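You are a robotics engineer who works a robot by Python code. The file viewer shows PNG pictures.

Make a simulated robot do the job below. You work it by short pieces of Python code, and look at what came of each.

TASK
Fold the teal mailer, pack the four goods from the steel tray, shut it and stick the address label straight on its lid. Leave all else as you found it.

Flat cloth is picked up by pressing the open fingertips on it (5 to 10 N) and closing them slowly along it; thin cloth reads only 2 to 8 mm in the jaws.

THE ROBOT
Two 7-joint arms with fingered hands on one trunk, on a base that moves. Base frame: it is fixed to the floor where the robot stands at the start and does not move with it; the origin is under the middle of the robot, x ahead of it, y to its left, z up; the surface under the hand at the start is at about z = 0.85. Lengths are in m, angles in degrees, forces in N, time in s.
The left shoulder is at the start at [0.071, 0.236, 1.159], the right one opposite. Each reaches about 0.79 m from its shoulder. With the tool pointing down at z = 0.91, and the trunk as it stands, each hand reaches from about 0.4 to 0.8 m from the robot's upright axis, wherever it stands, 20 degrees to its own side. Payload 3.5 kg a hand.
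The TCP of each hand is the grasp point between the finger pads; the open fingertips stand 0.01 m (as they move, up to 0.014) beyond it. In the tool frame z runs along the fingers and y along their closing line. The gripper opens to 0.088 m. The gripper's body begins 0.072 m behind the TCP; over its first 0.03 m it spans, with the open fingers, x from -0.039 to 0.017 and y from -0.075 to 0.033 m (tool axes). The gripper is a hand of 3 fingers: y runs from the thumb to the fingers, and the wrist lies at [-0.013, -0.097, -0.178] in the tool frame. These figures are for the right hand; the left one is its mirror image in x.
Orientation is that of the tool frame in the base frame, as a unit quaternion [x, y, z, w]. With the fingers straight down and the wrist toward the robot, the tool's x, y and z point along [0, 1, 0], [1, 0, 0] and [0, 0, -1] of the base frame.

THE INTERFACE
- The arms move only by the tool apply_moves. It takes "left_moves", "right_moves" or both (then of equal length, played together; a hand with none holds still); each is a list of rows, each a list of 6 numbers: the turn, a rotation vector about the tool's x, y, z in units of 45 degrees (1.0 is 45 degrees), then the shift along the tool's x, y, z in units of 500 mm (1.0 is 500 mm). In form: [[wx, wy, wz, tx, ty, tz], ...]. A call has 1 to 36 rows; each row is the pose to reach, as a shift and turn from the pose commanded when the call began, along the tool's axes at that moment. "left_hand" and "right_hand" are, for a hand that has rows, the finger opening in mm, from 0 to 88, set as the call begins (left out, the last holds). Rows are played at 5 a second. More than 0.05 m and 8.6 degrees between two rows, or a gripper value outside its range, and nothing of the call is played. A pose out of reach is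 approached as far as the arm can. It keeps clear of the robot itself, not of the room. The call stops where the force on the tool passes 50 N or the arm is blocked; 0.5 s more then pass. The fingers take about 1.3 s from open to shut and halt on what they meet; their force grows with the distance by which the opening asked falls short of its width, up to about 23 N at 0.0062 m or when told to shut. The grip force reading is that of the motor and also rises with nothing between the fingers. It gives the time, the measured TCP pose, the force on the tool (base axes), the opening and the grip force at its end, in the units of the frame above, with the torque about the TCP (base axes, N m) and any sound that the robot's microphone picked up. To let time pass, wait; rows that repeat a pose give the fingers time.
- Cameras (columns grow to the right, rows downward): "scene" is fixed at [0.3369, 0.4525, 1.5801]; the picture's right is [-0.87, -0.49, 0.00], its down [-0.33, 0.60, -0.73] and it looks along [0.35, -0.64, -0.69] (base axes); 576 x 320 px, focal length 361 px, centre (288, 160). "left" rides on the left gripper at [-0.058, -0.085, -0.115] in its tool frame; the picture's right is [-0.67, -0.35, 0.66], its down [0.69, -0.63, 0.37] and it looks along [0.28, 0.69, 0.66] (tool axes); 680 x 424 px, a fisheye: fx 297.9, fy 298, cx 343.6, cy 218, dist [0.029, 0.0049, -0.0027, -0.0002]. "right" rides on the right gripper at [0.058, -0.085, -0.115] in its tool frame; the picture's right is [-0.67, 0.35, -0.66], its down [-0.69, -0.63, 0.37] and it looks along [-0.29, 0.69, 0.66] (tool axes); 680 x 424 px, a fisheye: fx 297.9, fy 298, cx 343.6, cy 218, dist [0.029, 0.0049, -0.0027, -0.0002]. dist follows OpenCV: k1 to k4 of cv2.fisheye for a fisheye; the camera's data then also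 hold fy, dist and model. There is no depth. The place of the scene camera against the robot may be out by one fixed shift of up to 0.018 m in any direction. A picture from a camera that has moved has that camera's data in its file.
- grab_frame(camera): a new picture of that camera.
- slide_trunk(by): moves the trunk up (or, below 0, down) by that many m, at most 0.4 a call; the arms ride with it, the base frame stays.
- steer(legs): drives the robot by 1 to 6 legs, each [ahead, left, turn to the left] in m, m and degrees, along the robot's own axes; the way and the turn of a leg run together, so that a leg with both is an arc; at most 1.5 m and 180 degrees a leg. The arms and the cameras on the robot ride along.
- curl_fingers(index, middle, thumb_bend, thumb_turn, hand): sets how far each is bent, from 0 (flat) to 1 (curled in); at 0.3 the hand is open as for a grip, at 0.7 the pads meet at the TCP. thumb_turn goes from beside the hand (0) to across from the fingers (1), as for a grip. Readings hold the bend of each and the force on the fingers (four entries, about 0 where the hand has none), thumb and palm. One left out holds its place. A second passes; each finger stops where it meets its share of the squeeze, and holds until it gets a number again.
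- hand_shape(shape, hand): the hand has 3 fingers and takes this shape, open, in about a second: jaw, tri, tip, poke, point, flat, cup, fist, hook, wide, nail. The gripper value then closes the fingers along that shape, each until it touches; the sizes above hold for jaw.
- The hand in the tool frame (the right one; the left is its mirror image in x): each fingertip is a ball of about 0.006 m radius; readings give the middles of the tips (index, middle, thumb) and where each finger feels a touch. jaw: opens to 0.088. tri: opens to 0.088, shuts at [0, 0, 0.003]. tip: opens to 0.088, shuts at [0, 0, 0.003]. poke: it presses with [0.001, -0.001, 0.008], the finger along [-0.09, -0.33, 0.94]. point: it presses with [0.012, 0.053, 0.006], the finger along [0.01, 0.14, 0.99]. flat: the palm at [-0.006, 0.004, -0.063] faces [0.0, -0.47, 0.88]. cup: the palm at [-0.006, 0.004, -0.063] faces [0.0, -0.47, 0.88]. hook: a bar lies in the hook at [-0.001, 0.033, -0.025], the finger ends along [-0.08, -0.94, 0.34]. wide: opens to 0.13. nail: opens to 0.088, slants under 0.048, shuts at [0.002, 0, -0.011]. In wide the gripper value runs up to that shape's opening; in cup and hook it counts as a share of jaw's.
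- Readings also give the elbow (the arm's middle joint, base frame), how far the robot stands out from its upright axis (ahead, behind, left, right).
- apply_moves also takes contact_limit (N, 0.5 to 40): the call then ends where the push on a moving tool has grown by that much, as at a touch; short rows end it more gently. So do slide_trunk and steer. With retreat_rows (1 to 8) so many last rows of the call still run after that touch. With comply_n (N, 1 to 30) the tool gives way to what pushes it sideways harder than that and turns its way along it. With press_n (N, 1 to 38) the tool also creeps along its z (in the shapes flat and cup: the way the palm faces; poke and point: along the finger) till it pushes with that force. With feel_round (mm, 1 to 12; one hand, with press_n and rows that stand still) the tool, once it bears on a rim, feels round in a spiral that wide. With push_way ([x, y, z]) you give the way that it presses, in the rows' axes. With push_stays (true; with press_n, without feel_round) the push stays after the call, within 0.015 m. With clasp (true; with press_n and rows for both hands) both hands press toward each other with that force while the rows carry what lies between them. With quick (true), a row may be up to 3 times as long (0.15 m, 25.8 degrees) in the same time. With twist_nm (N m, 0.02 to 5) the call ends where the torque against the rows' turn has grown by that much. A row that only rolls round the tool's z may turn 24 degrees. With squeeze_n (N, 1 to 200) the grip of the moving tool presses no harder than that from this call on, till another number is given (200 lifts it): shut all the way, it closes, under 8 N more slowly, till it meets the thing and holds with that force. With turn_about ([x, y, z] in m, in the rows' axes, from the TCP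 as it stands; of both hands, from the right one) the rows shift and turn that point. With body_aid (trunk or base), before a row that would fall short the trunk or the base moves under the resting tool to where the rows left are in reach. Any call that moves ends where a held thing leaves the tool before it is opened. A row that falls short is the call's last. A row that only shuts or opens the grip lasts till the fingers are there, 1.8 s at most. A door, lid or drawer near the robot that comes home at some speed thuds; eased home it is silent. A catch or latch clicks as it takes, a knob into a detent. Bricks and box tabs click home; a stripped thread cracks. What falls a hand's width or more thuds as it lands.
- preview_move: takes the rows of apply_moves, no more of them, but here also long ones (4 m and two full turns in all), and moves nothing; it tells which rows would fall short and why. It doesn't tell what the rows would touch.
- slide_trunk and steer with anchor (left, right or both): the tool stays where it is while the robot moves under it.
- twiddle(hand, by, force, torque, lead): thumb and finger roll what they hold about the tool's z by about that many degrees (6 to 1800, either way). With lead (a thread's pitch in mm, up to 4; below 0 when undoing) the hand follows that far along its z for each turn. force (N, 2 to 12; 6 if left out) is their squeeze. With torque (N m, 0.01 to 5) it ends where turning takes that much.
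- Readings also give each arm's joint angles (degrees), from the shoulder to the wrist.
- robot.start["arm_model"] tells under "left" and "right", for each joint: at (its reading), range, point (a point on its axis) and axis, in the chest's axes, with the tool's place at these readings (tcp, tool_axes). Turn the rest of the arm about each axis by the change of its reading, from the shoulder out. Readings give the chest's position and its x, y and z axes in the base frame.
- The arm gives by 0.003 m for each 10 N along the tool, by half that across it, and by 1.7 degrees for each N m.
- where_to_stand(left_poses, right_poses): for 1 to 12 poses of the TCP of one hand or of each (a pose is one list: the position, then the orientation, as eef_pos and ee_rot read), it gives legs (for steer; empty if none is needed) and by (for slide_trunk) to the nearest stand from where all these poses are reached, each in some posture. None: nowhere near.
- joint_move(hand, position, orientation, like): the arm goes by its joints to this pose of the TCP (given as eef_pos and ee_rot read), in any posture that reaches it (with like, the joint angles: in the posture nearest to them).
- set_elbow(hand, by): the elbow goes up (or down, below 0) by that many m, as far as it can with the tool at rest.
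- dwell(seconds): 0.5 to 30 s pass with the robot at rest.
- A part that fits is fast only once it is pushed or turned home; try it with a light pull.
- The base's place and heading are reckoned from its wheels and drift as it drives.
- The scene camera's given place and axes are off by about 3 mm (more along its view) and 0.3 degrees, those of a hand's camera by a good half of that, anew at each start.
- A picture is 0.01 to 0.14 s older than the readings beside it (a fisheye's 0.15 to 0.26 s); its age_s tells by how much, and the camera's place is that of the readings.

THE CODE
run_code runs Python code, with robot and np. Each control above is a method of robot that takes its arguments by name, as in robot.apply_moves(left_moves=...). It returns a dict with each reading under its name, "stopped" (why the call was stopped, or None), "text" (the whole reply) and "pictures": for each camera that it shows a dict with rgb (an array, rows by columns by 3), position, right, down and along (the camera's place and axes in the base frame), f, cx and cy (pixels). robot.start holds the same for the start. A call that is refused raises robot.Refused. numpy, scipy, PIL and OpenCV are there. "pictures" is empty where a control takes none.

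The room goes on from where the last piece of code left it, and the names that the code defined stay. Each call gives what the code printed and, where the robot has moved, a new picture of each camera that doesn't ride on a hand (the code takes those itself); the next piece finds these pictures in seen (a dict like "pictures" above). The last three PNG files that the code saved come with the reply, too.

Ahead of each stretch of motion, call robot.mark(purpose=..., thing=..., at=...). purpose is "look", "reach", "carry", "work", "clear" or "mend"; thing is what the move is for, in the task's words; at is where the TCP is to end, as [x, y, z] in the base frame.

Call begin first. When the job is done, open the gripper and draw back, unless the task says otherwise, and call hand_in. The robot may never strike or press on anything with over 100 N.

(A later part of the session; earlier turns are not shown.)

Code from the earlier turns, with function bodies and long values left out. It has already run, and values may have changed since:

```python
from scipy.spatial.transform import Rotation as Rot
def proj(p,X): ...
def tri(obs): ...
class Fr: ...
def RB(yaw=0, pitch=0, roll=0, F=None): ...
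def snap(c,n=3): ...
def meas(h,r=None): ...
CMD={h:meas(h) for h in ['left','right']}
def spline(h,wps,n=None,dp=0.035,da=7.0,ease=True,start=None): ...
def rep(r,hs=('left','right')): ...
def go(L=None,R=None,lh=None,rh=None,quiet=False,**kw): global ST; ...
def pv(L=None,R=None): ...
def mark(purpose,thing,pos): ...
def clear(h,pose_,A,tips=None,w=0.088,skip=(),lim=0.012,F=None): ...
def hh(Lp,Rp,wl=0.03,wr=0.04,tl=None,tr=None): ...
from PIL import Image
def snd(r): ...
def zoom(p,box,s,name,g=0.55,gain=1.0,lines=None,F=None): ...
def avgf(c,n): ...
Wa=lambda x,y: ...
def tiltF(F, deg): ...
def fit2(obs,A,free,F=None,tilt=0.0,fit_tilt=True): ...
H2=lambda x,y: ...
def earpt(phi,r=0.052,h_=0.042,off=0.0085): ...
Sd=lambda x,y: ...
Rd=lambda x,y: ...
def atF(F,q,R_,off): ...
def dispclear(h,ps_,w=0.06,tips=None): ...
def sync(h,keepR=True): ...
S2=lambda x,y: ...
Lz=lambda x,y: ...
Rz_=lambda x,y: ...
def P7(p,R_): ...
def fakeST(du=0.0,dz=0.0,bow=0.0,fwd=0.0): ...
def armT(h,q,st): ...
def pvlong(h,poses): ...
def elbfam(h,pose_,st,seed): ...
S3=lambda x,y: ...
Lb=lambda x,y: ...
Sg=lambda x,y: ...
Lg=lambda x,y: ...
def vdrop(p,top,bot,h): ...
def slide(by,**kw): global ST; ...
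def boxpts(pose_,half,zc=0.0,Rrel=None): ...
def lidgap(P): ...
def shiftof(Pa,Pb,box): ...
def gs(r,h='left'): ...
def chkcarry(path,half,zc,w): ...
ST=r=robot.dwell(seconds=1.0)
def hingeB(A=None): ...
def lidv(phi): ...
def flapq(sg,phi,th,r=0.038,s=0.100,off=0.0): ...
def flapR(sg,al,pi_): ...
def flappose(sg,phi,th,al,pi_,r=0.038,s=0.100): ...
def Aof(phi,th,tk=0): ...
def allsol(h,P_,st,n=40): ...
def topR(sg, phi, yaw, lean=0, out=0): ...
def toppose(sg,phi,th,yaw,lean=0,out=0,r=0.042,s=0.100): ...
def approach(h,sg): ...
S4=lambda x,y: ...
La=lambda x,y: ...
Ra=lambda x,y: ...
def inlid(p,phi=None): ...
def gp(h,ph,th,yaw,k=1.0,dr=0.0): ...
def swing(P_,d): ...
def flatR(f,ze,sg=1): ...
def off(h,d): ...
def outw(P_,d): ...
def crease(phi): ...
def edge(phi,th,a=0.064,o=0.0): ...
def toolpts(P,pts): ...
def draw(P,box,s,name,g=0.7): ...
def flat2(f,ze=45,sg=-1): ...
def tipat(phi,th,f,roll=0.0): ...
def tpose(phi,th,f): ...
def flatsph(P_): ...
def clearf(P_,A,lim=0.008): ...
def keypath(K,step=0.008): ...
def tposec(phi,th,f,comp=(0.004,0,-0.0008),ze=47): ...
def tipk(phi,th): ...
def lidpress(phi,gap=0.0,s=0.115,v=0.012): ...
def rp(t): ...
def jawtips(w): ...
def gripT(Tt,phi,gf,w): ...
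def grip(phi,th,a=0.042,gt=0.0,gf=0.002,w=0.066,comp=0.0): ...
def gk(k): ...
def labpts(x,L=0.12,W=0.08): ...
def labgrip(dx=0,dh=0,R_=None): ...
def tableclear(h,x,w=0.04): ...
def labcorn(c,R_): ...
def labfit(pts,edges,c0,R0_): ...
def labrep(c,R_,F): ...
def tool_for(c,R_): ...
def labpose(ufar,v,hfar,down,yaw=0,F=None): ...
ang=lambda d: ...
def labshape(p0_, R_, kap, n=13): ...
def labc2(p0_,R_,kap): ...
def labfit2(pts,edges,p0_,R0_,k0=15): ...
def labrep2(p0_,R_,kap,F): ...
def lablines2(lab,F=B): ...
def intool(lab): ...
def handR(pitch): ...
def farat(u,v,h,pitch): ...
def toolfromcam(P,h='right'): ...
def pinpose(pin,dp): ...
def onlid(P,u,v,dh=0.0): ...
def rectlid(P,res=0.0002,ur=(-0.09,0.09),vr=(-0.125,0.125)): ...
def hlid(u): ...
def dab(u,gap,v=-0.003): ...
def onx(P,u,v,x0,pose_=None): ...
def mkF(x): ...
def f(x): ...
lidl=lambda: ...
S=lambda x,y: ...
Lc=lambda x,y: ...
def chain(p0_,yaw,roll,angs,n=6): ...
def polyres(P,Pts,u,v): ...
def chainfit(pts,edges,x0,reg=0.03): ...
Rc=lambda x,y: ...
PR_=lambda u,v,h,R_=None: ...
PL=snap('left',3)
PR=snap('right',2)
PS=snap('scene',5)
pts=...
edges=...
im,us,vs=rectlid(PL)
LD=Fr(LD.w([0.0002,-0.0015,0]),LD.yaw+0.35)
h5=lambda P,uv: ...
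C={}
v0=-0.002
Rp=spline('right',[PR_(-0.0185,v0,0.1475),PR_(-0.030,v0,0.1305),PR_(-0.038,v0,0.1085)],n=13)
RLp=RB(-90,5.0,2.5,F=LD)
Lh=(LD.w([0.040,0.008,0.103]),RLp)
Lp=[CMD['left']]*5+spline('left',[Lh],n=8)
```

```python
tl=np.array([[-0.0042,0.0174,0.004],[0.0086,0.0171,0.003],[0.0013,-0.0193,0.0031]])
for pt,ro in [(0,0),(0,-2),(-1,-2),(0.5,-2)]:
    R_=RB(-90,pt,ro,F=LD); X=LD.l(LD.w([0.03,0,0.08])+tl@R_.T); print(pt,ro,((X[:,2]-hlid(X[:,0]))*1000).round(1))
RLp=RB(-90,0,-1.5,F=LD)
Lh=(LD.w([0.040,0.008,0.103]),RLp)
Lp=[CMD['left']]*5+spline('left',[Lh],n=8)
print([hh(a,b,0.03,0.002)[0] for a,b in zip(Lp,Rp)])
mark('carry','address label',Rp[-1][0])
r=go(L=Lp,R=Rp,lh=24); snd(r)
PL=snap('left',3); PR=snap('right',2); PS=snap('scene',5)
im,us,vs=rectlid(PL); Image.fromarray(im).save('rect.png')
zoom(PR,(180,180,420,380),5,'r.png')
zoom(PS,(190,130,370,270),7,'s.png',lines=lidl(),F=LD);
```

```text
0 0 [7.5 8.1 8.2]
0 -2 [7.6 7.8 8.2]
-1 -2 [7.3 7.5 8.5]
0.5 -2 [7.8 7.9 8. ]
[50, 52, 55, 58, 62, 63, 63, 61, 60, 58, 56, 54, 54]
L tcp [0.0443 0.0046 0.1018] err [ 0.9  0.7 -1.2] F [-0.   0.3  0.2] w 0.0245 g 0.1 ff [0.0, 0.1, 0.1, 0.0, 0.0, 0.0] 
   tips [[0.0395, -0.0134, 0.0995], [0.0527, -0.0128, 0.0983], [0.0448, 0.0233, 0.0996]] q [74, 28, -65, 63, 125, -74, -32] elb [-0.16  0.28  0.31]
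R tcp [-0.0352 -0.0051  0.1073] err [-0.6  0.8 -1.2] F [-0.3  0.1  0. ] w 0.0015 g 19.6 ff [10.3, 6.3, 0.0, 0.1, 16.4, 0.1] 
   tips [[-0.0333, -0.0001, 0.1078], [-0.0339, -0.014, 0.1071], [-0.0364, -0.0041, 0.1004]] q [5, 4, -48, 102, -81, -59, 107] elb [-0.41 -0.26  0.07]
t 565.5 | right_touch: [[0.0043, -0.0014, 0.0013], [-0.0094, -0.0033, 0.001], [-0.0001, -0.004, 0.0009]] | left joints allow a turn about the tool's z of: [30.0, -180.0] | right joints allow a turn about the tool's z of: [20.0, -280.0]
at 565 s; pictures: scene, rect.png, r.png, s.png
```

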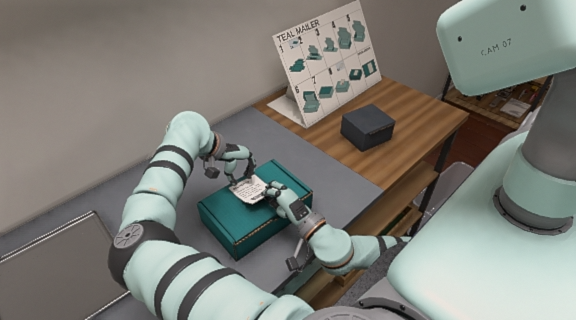

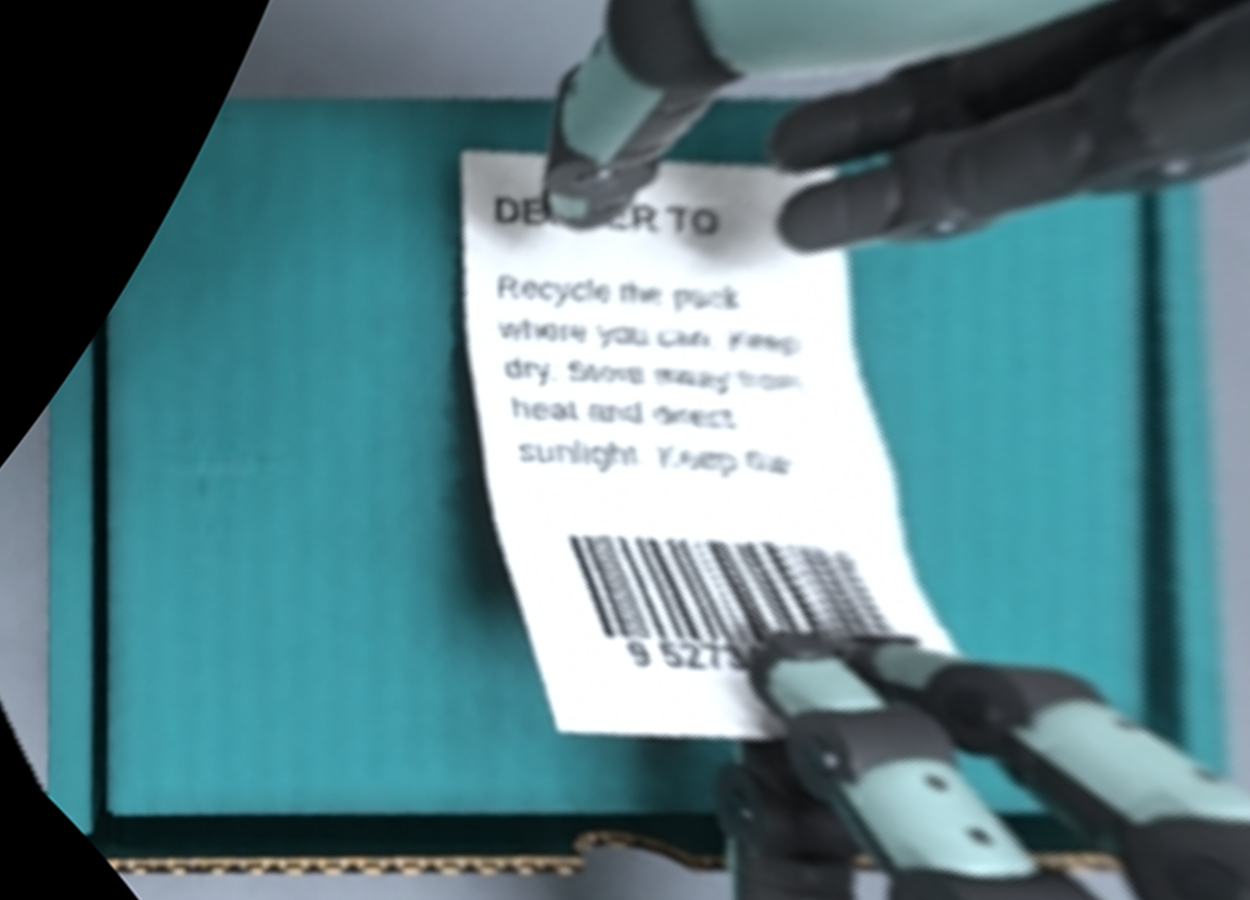

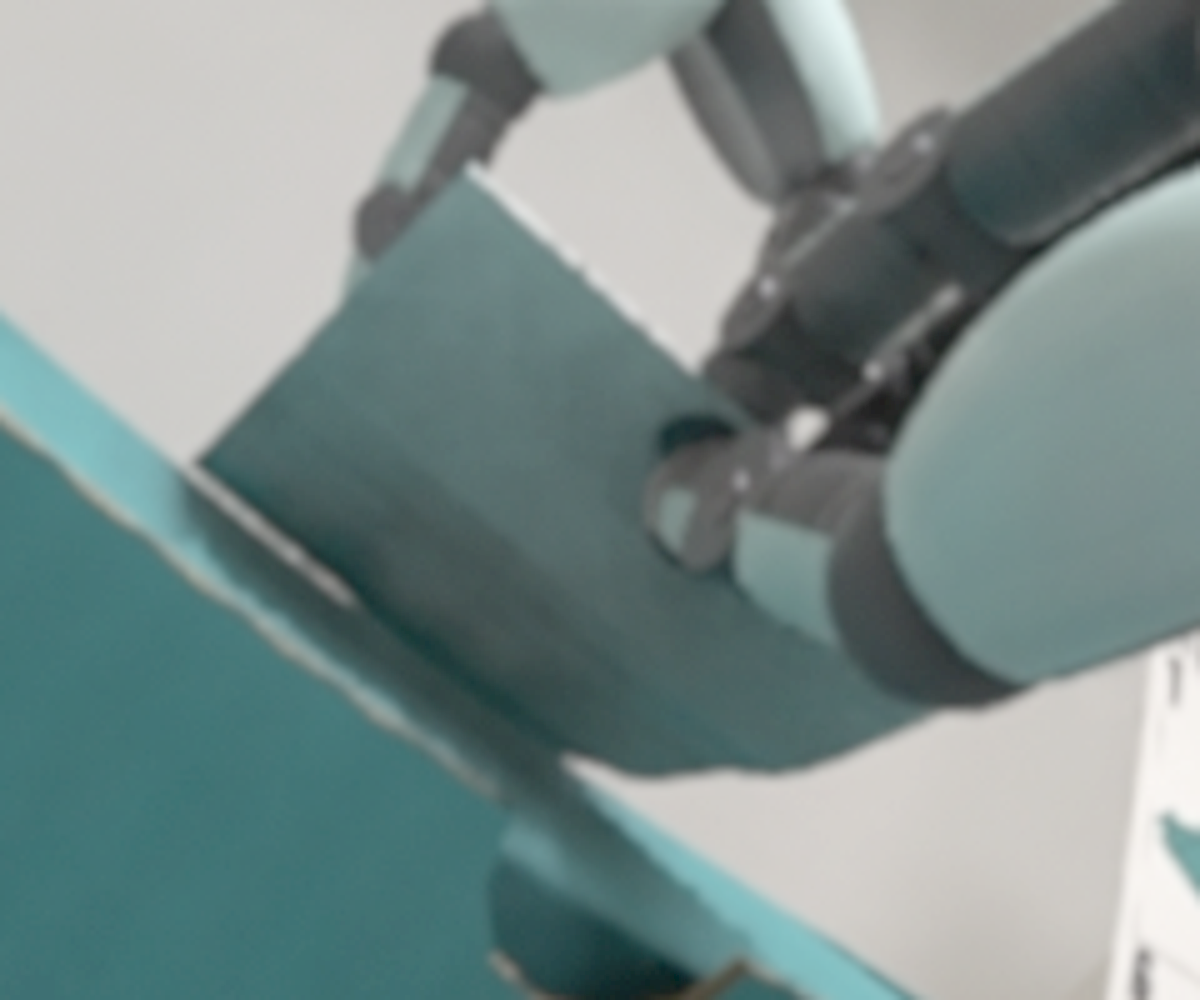

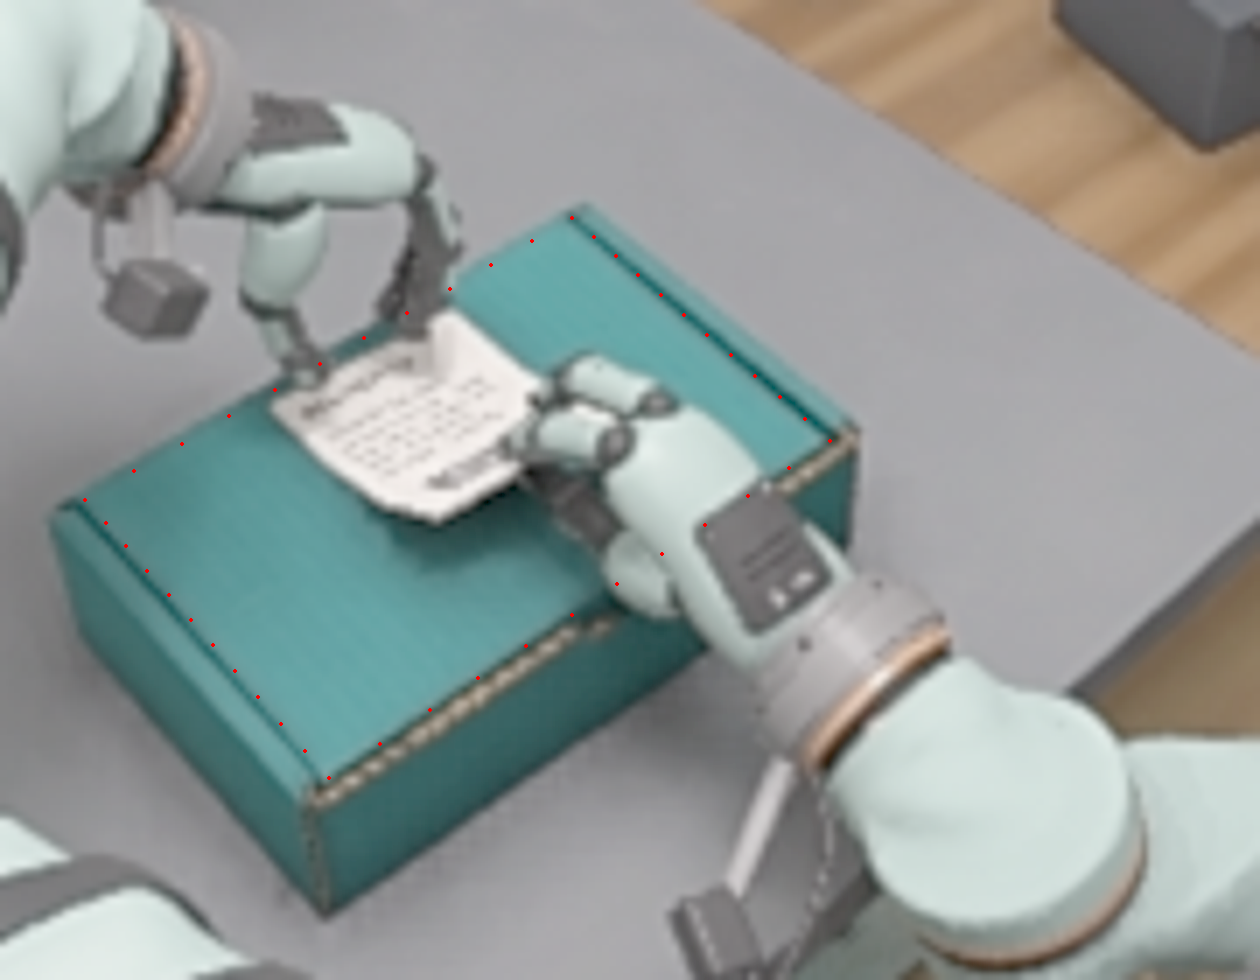

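```python
from scipy.ndimage import map_coordinates, gaussian_filter
def edgefit(img,p,q,half=12,n=30,sign=None):
    p=np.array(p,float); q=np.array(q,float); d=(q-p)/np.linalg.norm(q-p); nn=np.array([-d[1],d[0]]); out=[]
    for t in np.linspace(0,1,n):
        c=p+(q-p)*t; s=np.arange(-half,half+.01,0.5); X=c+np.outer(s,nn)
        prof=np.mean([map_coordinates(img,[(X+k*d)[:,1],(X+k*d)[:,0]],order=1) for k in (-2,0,2)],0); g=np.gradient(prof)
        g=np.abs(g) if sign is None else np.clip(g*sign,0,None); w=np.clip(g-0.5*g.max(),0,None); out.append(c+nn*(w@s)/w.sum())
    out=np.array(out); m=out.mean(0); u,s_,vt=np.linalg.svd(out-m); dd=vt[0]*np.sign(vt[0]@d)
    return m,np.degrees(np.arctan2(dd[1],dd[0])),s_[1]/np.sqrt(n)
g=gaussian_filter(im[...,0].astype(float),1.5); gg=gaussian_filter(im[...,1].astype(float),1.5)
print('far L',edgefit(g,(470,152),(540,155)),'\nfar R',edgefit(g,(675,162),(765,166)))
print('near',edgefit(g,(570,732),(760,738)))
print('lid back',edgefit(g,(240,98),(540,98)),'\nlid front',edgefit(gg,(120,814),(700,813)),edgefit(gg,(1030,813),(1070,813),n=6))
print('cam',LD.l(PL['position']).round(3))
rp=lambda x,y:(lambda uv:(uv[0]+.5,uv[1]+.5))(proj(PL,LD.w([0.09-y*0.0002,0.125-x*0.0002,hlid(0.09-y*0.0002)])))
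for k,obs in (('FL',[h5(PL,rp(461,152)),h5(PR,Rc(196,462))]),('NL',[h5(PL,rp(558,731)),h5(PR,Rc(470,163))]),('NLs',[h5(PL,rp(558,731)),h5(PR,Rc(470,163)),h5(PS,S(437,523))]),('FLs',[h5(PL,rp(461,152)),h5(PR,Rc(196,462)),h5(PS,S(272,408))])):
    X,e=tri(obs); print(k,LD.l(X).round(4),np.round(e,4))
zoom(PR,(200,250,330,350),10,'r.png',g=0.7);
```

```text
far L (array([505.0604384 , 152.08977057]), np.float64(3.089559119225465), np.float64(0.14919779755062781)) 
far R (array([719.99130128, 164.19572117]), np.float64(2.7951235954146885), np.float64(0.23630083102797597))
near (array([664.9904135 , 735.30357243]), np.float64(1.8930143972398332), np.float64(0.24844125118890803))
lid back (array([390.        ,  97.87260862]), np.float64(0.10836189383920183), np.float64(0.20747780588327966)) 
lid front (array([410.00003904, 813.52264592]), np.float64(-0.19251310241483283), np.float64(0.2598977505246893)) (array([1050.        ,  813.43524923]), np.float64(5.266109147316725), np.float64(1.0856274263407288))
cam [-0.015  0.093  0.218]
FL [0.0574 0.035  0.0739] [0.0004 0.0004]
NL [-0.0431  0.0388  0.1131] [0.0007 0.0007]
NLs [-0.0441  0.0392  0.1121] [0.0016 0.0004 0.0015]
FLs [0.0589 0.0355 0.0741] [0.0017 0.0004 0.002 ]
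at 565 s; pictures: r.png
```

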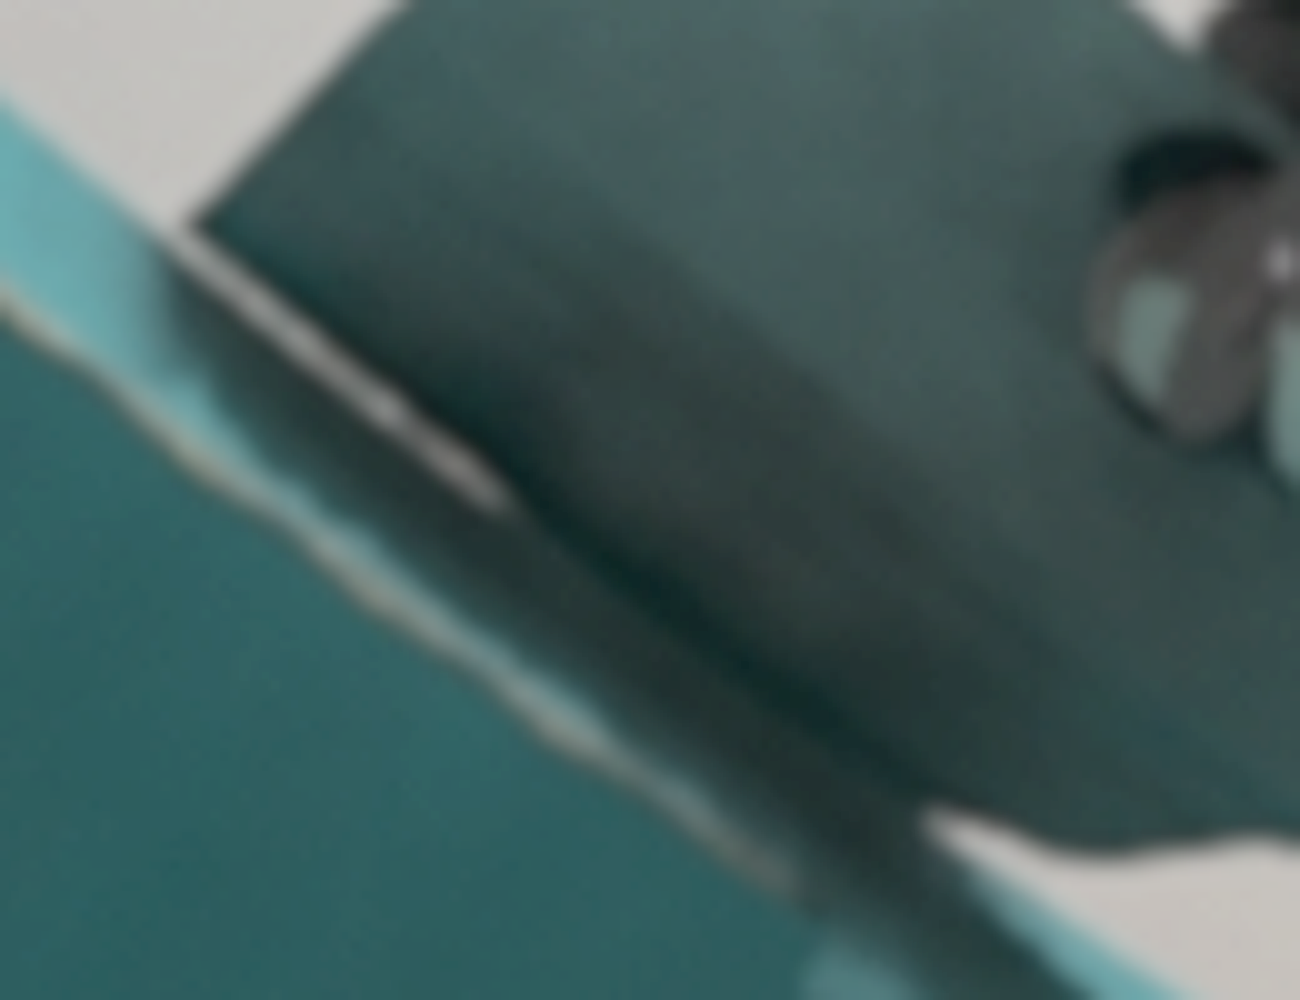

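```python
piv=LD.w([0.054,-0.041,0.0695])
dR=LD.R@Rot.from_euler('ZX',[2.5,-1.9],degrees=True).as_matrix()@LD.R.T
p1=piv+dR@(CMD['right'][0]-piv)+np.array([0,0,0.0008]); R1=dR@CMD['right'][1]
print(LD.l(CMD['right'][0]).round(4),LD.l(p1).round(4))
Lh=(LD.w([0.036,-0.001,0.094]),RLp)
Lp=spline('left',[Lh],n=5); Rp=spline('right',[(p1,R1)],n=5)
mark('carry','address label',p1)
r=go(L=Lp,R=Rp); snd(r)
PL=snap('left',3); PR=snap('right',2)
im,us,vs=rectlid(PL); Image.fromarray(im).save('rect.png')
zoom(PR,(180,180,420,380),5,'r.png');
```

```text
[-0.038  -0.002   0.1085] [-0.0397 -0.0048  0.108 ]
L tcp [ 0.0403 -0.0055  0.0932] err [ 0.9 -0.3 -0.8] F [-0.2 -0.2  0. ] w 0.0245 g 0.1 ff [0.0, 0.0, 0.1, 0.0, 0.0, 0.0] 
   tips [[0.0354, -0.0235, 0.0909], [0.0486, -0.0229, 0.0897], [0.0408, 0.0132, 0.091]] q [74, 26, -65, 64, 124, -73, -32] elb [-0.16  0.28  0.3 ]
R tcp [-0.0381 -0.0077  0.1078] err [-1.8  0.9 -0.2] F [ 0.2  0.7 -0.1] w 0.0017 g 20.2 ff [10.2, 5.7, 0.0, 0.0, 16.2, 0.1] 
   tips [[-0.0365, -0.0026, 0.1082], [-0.0356, -0.0159, 0.1073], [-0.0404, -0.0073, 0.1012]] q [6, 7, -48, 103, -80, -57, 105] elb [-0.41 -0.27  0.07]
t 567.0 | right_touch: [[0.0048, -0.0026, 0.0007], [-0.0094, -0.0021, 0.0013], [0.0004, -0.003, 0.0018]] | left joints allow a turn about the tool's z of: [30.0, -170.0] | right joints allow a turn about the tool's z of: [30.0, -260.0]
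at 567 s; pictures: scene, rect.png, r.png
```

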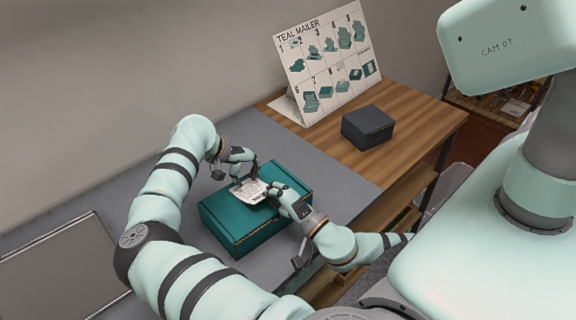

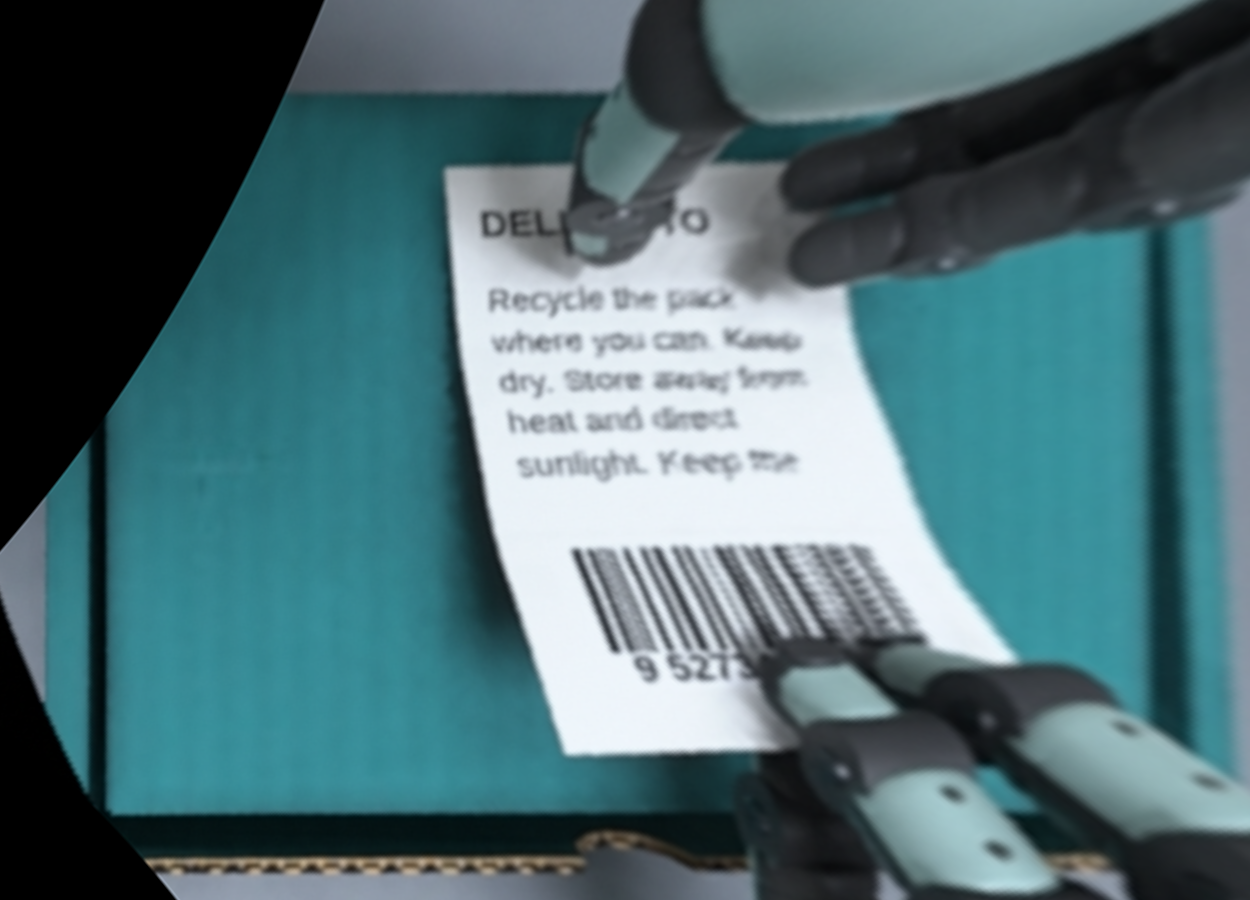

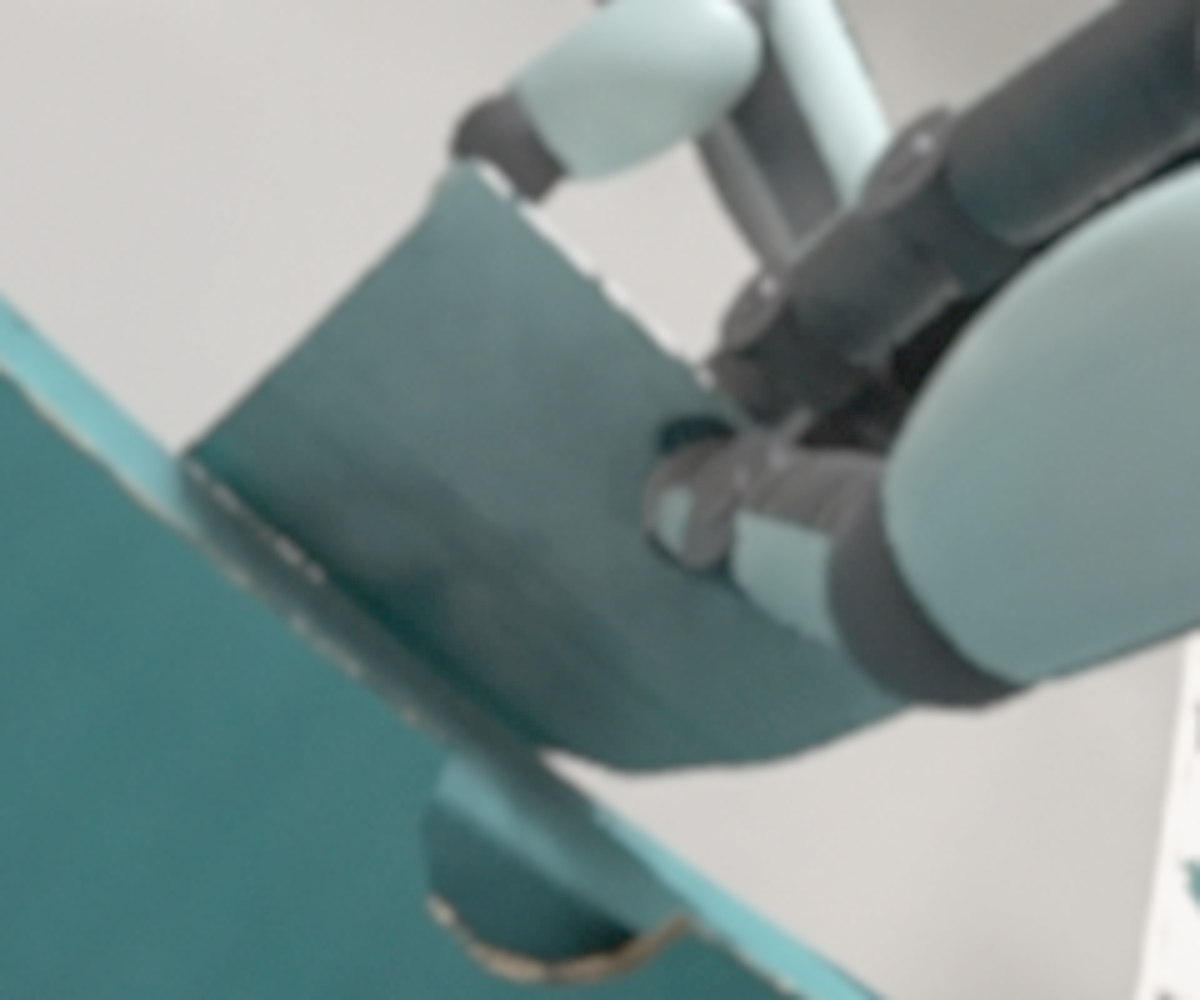

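```python
g=gaussian_filter(im[...,0].astype(float),1.5); gg=gaussian_filter(im[...,1].astype(float),1.5)
a=edgefit(g,(455,167),(562,165)); b=edgefit(g,(710,162),(778,161),n=12); print('far',a,b,np.degrees(np.arctan2(*(b[0]-a[0])[::-1])))
print('near',edgefit(g,(575,755),(770,750)))
print('lid back',edgefit(g,(300,94),(590,94)),'\nlid front',edgefit(gg,(130,815),(720,813)))
print('cam',LD.l(PL['position']).round(3))
for k,obs in (('FL',[h5(PL,rp(444,167)),h5(PR,Rc(183,457))]),('NL',[h5(PL,rp(566,756)),h5(PR,Rc(468,158))])):
    X,e=tri(obs); print(k,LD.l(X).round(4),np.round(e,4))
print(ST['left_fingertips'])
```

```text
far (array([508.48910431, 165.41708074]), np.float64(-1.0854495742209807), np.float64(0.20217736817048262)) (array([744.01304034, 162.38674335]), np.float64(-1.9523066876313502), np.float64(0.487771823845748)) -0.7371478492383639
near (array([672.49437865, 752.28076754]), np.float64(-1.4675806970400154), np.float64(0.31630087706464427))
lid back (array([445.        ,  92.56232985]), np.float64(-0.006562757422743583), np.float64(0.16972220081168854)) 
lid front (array([424.99684636, 813.06967631]), np.float64(-0.209163207445218), np.float64(0.25239411658180805))
cam [-0.019  0.084  0.211]
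FL [0.056  0.0373 0.0702] [0.0008 0.0008]
NL [-0.0478  0.036   0.1105] [0.0016 0.0016]
[[-0.0047, 0.018, 0.0025], [0.0085, 0.0173, 0.0033], [0.0004, -0.0187, 0.0021]]
at 567 s; pictures: none, as the robot has not moved
```

```python
dR=LD.R@Rot.from_euler('ZX',[-0.8,-0.5],degrees=True).as_matrix()@LD.R.T
p1=CMD['right'][0]+LD.R@np.array([0.003,0.0013,-0.0005]); R1=dR@CMD['right'][1]
Lh=(LD.w([0.031,-0.001,0.0800]),RLp)
Lp=spline('left',[Lh],n=5); Rp=spline('right',[(p1,R1)],n=3); Rp+=[Rp[-1]]*2
mark('work','address label',Lh[0])
r=go(L=Lp,R=Rp); snd(r)
PL=snap('left',3)
im,us,vs=rectlid(PL); Image.fromarray(im).save('rect.png')
```

```text
L tcp [ 0.0352 -0.0056  0.0807] err [ 0.9 -0.5  0.7] F [ 0.4 -0.7  1.1] w 0.0245 g 0.1 ff [0.1, 1.1, 0.0, 0.0, 0.0, 0.0] 
   tips [[0.0304, -0.0236, 0.0784], [0.044, -0.0238, 0.0762], [0.0357, 0.0131, 0.0785]] q [73, 26, -67, 64, 123, -70, -33] elb [-0.16  0.28  0.3 ]
R tcp [-0.034  -0.0073  0.1058] err [-0.7  0.1 -1.7] F [ 0.  -0.7 -0.6] w 0.0018 g 19.6 ff [10.3, 5.6, 0.0, 0.0, 16.3, 0.0] 
   tips [[-0.0323, -0.0023, 0.1062], [-0.0316, -0.0139, 0.1051], [-0.0362, -0.0069, 0.0992]] q [6, 6, -48, 102, -80, -57, 105] elb [-0.4  -0.27  0.07]
t 568.4 | left_touch: [-, [0.0133, 0.0157, 0.0101], -] | right_touch: [[0.005, -0.0018, 0.0018], [-0.0076, -0.0039, 0.0007], [0.0003, -0.0028, 0.0022]] | left joints allow a turn about the tool's z of: [30.0, -170.0] | right joints allow a turn about the tool's z of: [20.0, -270.0]
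at 568 s; pictures: scene, rect.png
```

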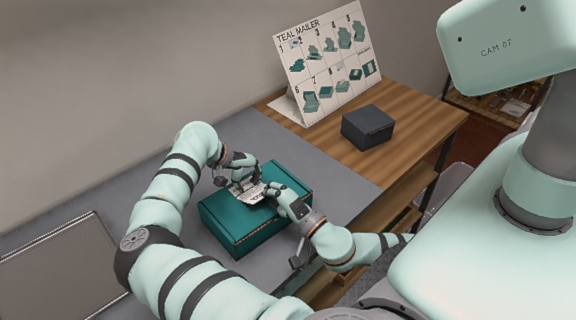

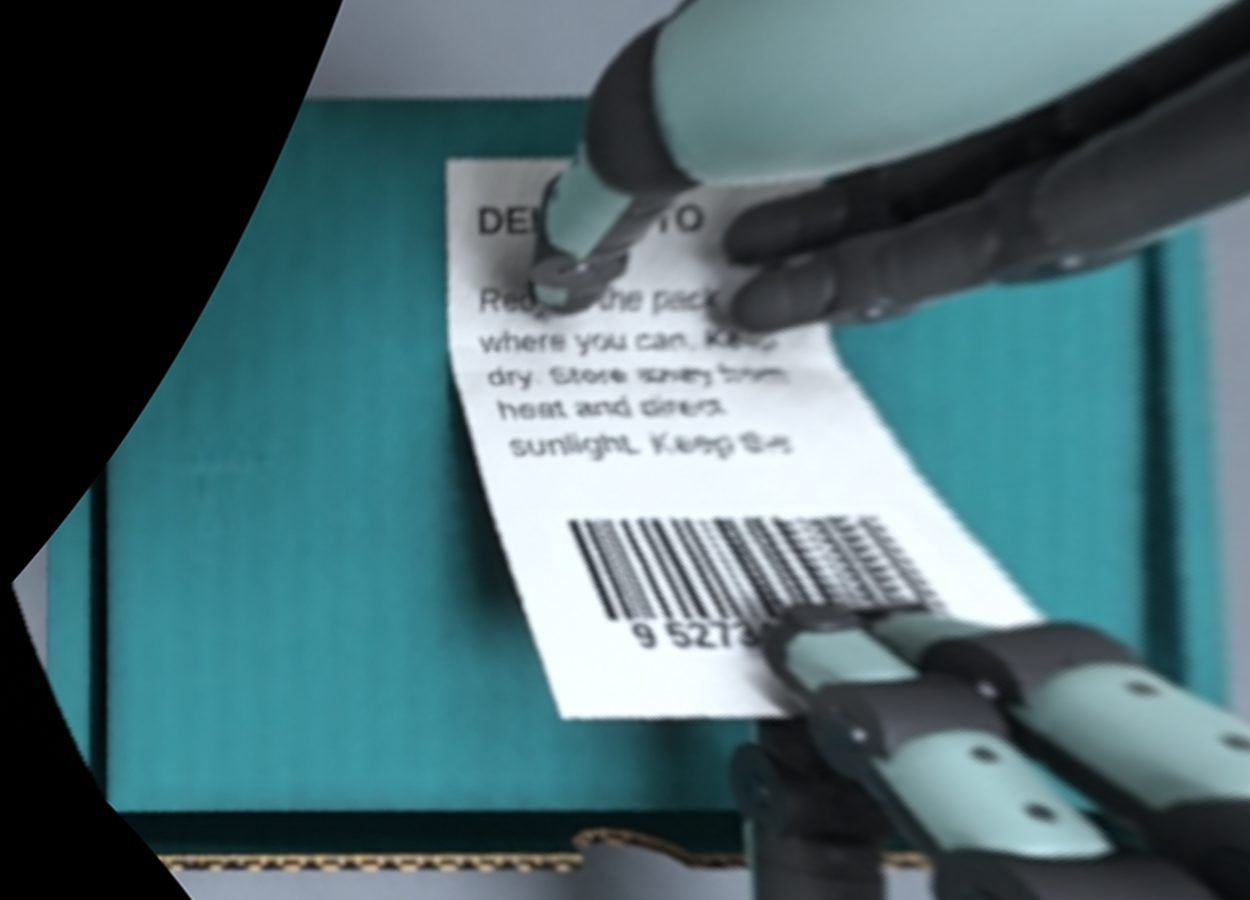

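```python
mark('work','address label',CMD['left'][0])
r=go(L=[CMD['left']]*5,press_n=10,push_stays=True); snd(r); rep(r,['right'])
PL=snap('left',3)
im,us,vs=rectlid(PL); Image.fromarray(im).save('rect.png')
g=gaussian_filter(im[...,0].astype(float),1.5); gg=gaussian_filter(im[...,1].astype(float),1.5)
print('far',edgefit(g,(457,158),(545,158)),'left',edgefit(g,(447,170),(449,335)),'near',edgefit(g,(575,718),(760,716)))
print('lid back',edgefit(g,(320,98),(570,98)),'\nlid front',edgefit(gg,(130,811),(720,811)))
```

```text
L tcp [ 0.0353 -0.0055  0.0802] err [0. 0. 0.] F [-0.3  1.5 11.5] w 0.0228 g 0.1 ff [0.0, 2.1, 0.0, 0.1, 10.0, 0.1] 
   tips [[0.0305, -0.0235, 0.0779], [0.045, -0.0242, 0.0767], [0.0352, 0.0129, 0.0775]] q [73, 26, -67, 64, 123, -71, -34] elb [-0.17  0.28  0.3 ]
t 569.6 | left_touch: [-, [0.0133, 0.0163, 0.0093], [-0.0023, -0.0213, 0.0101]] | right_touch: [[0.0049, -0.0013, 0.0011], [-0.0071, -0.003, 0.001], [0.0005, -0.0033, 0.0024]] | left joints allow a turn about the tool's z of: [30.0, -170.0]
R tcp [-0.0344 -0.0075  0.1059] err [-1.1 -0.2 -1.6] F [ 1.9 -0.2 -0.2] w 0.0014 g 19.8 ff [10.2, 5.8, 0.0, 0.1, 15.9, 0.1] 
   tips [[-0.0326, -0.0025, 0.1063], [-0.0319, -0.0141, 0.1052], [-0.0366, -0.0072, 0.0993]] q [6, 6, -48, 102, -80, -57, 105] elb [-0.41 -0.27  0.07]
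t 569.6 | left_touch: [-, [0.0133, 0.0163, 0.0093], [-0.0023, -0.0213, 0.0101]] | right_touch: [[0.0049, -0.0013, 0.0011], [-0.0071, -0.003, 0.001], [0.0005, -0.0033, 0.0024]] | left joints allow a turn about the tool's z of: [30.0, -170.0]
far (array([501.        , 158.68374235]), np.float64(-0.4937513794264584), np.float64(0.14854163920927027)) left (array([451.57296413, 252.45669134]), np.float64(89.91811850912566), np.float64(0.6791089675845237)) near (array([667.51481879, 718.37073786]), np.float64(-0.5052982759387097), np.float64(0.26408817735153484))
lid back (array([445.        ,  94.04579875]), np.float64(0.03923117789136061), np.float64(0.1576900002162819)) 
lid front (array([425.        , 811.47589501]), np.float64(-0.24233809699549613), np.float64(0.23288740816835254))
at 570 s; pictures: scene, rect.png
```

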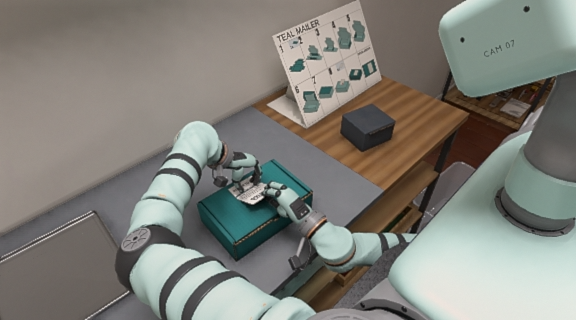

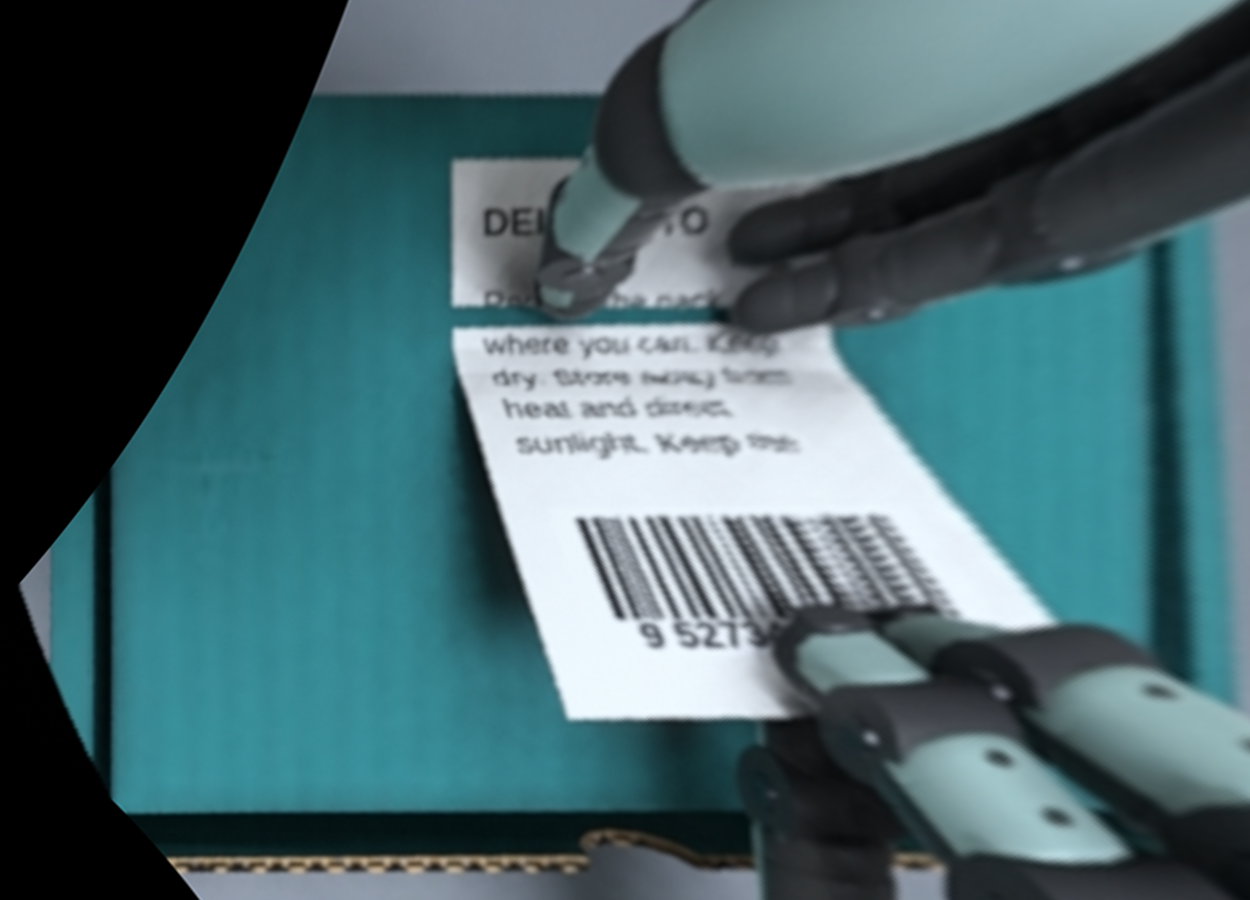

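```python
cR=LD.l(CMD['right'][0]); RRh=CMD['right'][1]
Rp=[CMD['right']]*2+spline('right',[PR_(cR[0]-0.018,cR[1],cR[2]+0.009),PR_(cR[0]-0.050,cR[1],cR[2]+0.022)],n=9)
print([tableclear('right',x) for x in Rp[::5]]); pv(R=Rp)
mark('clear','address label',Rp[-1][0])
r=go(R=Rp,rh=14); snd(r); rep(r,['left'])
PL=snap('left',3); PS=snap('scene',5); PR=snap('right',2)
im,us,vs=rectlid(PL); Image.fromarray(im).save('rect.png')
zoom(PR,(100,120,420,380),4,'r.png')
zoom(PS,(190,130,370,270),7,'s.png',lines=lidl(),F=LD);
```

```text
[('wrist', 44), ('cam', 62), ('cam', 85)]
preview: every row is in reach
right fingertips at the last pose, as now bent (base frame): [[0.602, 0.034, 0.981], [0.599, 0.022, 0.981], [0.597, 0.031, 0.975]]
R tcp [-0.082  -0.0078  0.1296] err [ 1.3 -0.6  0.1] F [ 0.2 -0.2 -0.5] w 0.0169 g 0.1 ff [0.0, 0.0, 0.0, 0.0, 0.8, 0.0] 
   tips [[-0.0747, -0.002, 0.1397], [-0.0735, -0.0164, 0.1403], [-0.0859, -0.0077, 0.1143]] q [0, 6, -52, 112, -81, -59, 99] elb [-0.44 -0.27  0.07]
t 573.9 | left_touch: [-, [0.0121, 0.0154, 0.0085], [-0.0025, -0.0217, 0.01]] | right_touch: [-, -, [-0.0005, -0.0098, 0.0031]] | right joints allow a turn about the tool's z of: [20.0, -270.0]
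L tcp [ 0.034  -0.0063  0.0788] err [-1.3 -0.8 -1.4] F [-0.2 -1.7  9.5] w 0.0243 g 0.1 ff [0.0, 4.3, 0.0, 0.0, 5.0, 0.0] 
   tips [[0.0279, -0.0243, 0.0761], [0.0426, -0.0242, 0.0751], [0.0338, 0.0128, 0.0765]] q [73, 26, -67, 64, 123, -70, -34] elb [-0.17  0.28  0.29]
t 573.9 | left_touch: [-, [0.0121, 0.0154, 0.0085], [-0.0025, -0.0217, 0.01]] | right_touch: [-, -, [-0.0005, -0.0098, 0.0031]] | right joints allow a turn about the tool's z of: [20.0, -270.0]
at 574 s; pictures: scene, rect.png, r.png, s.png
```

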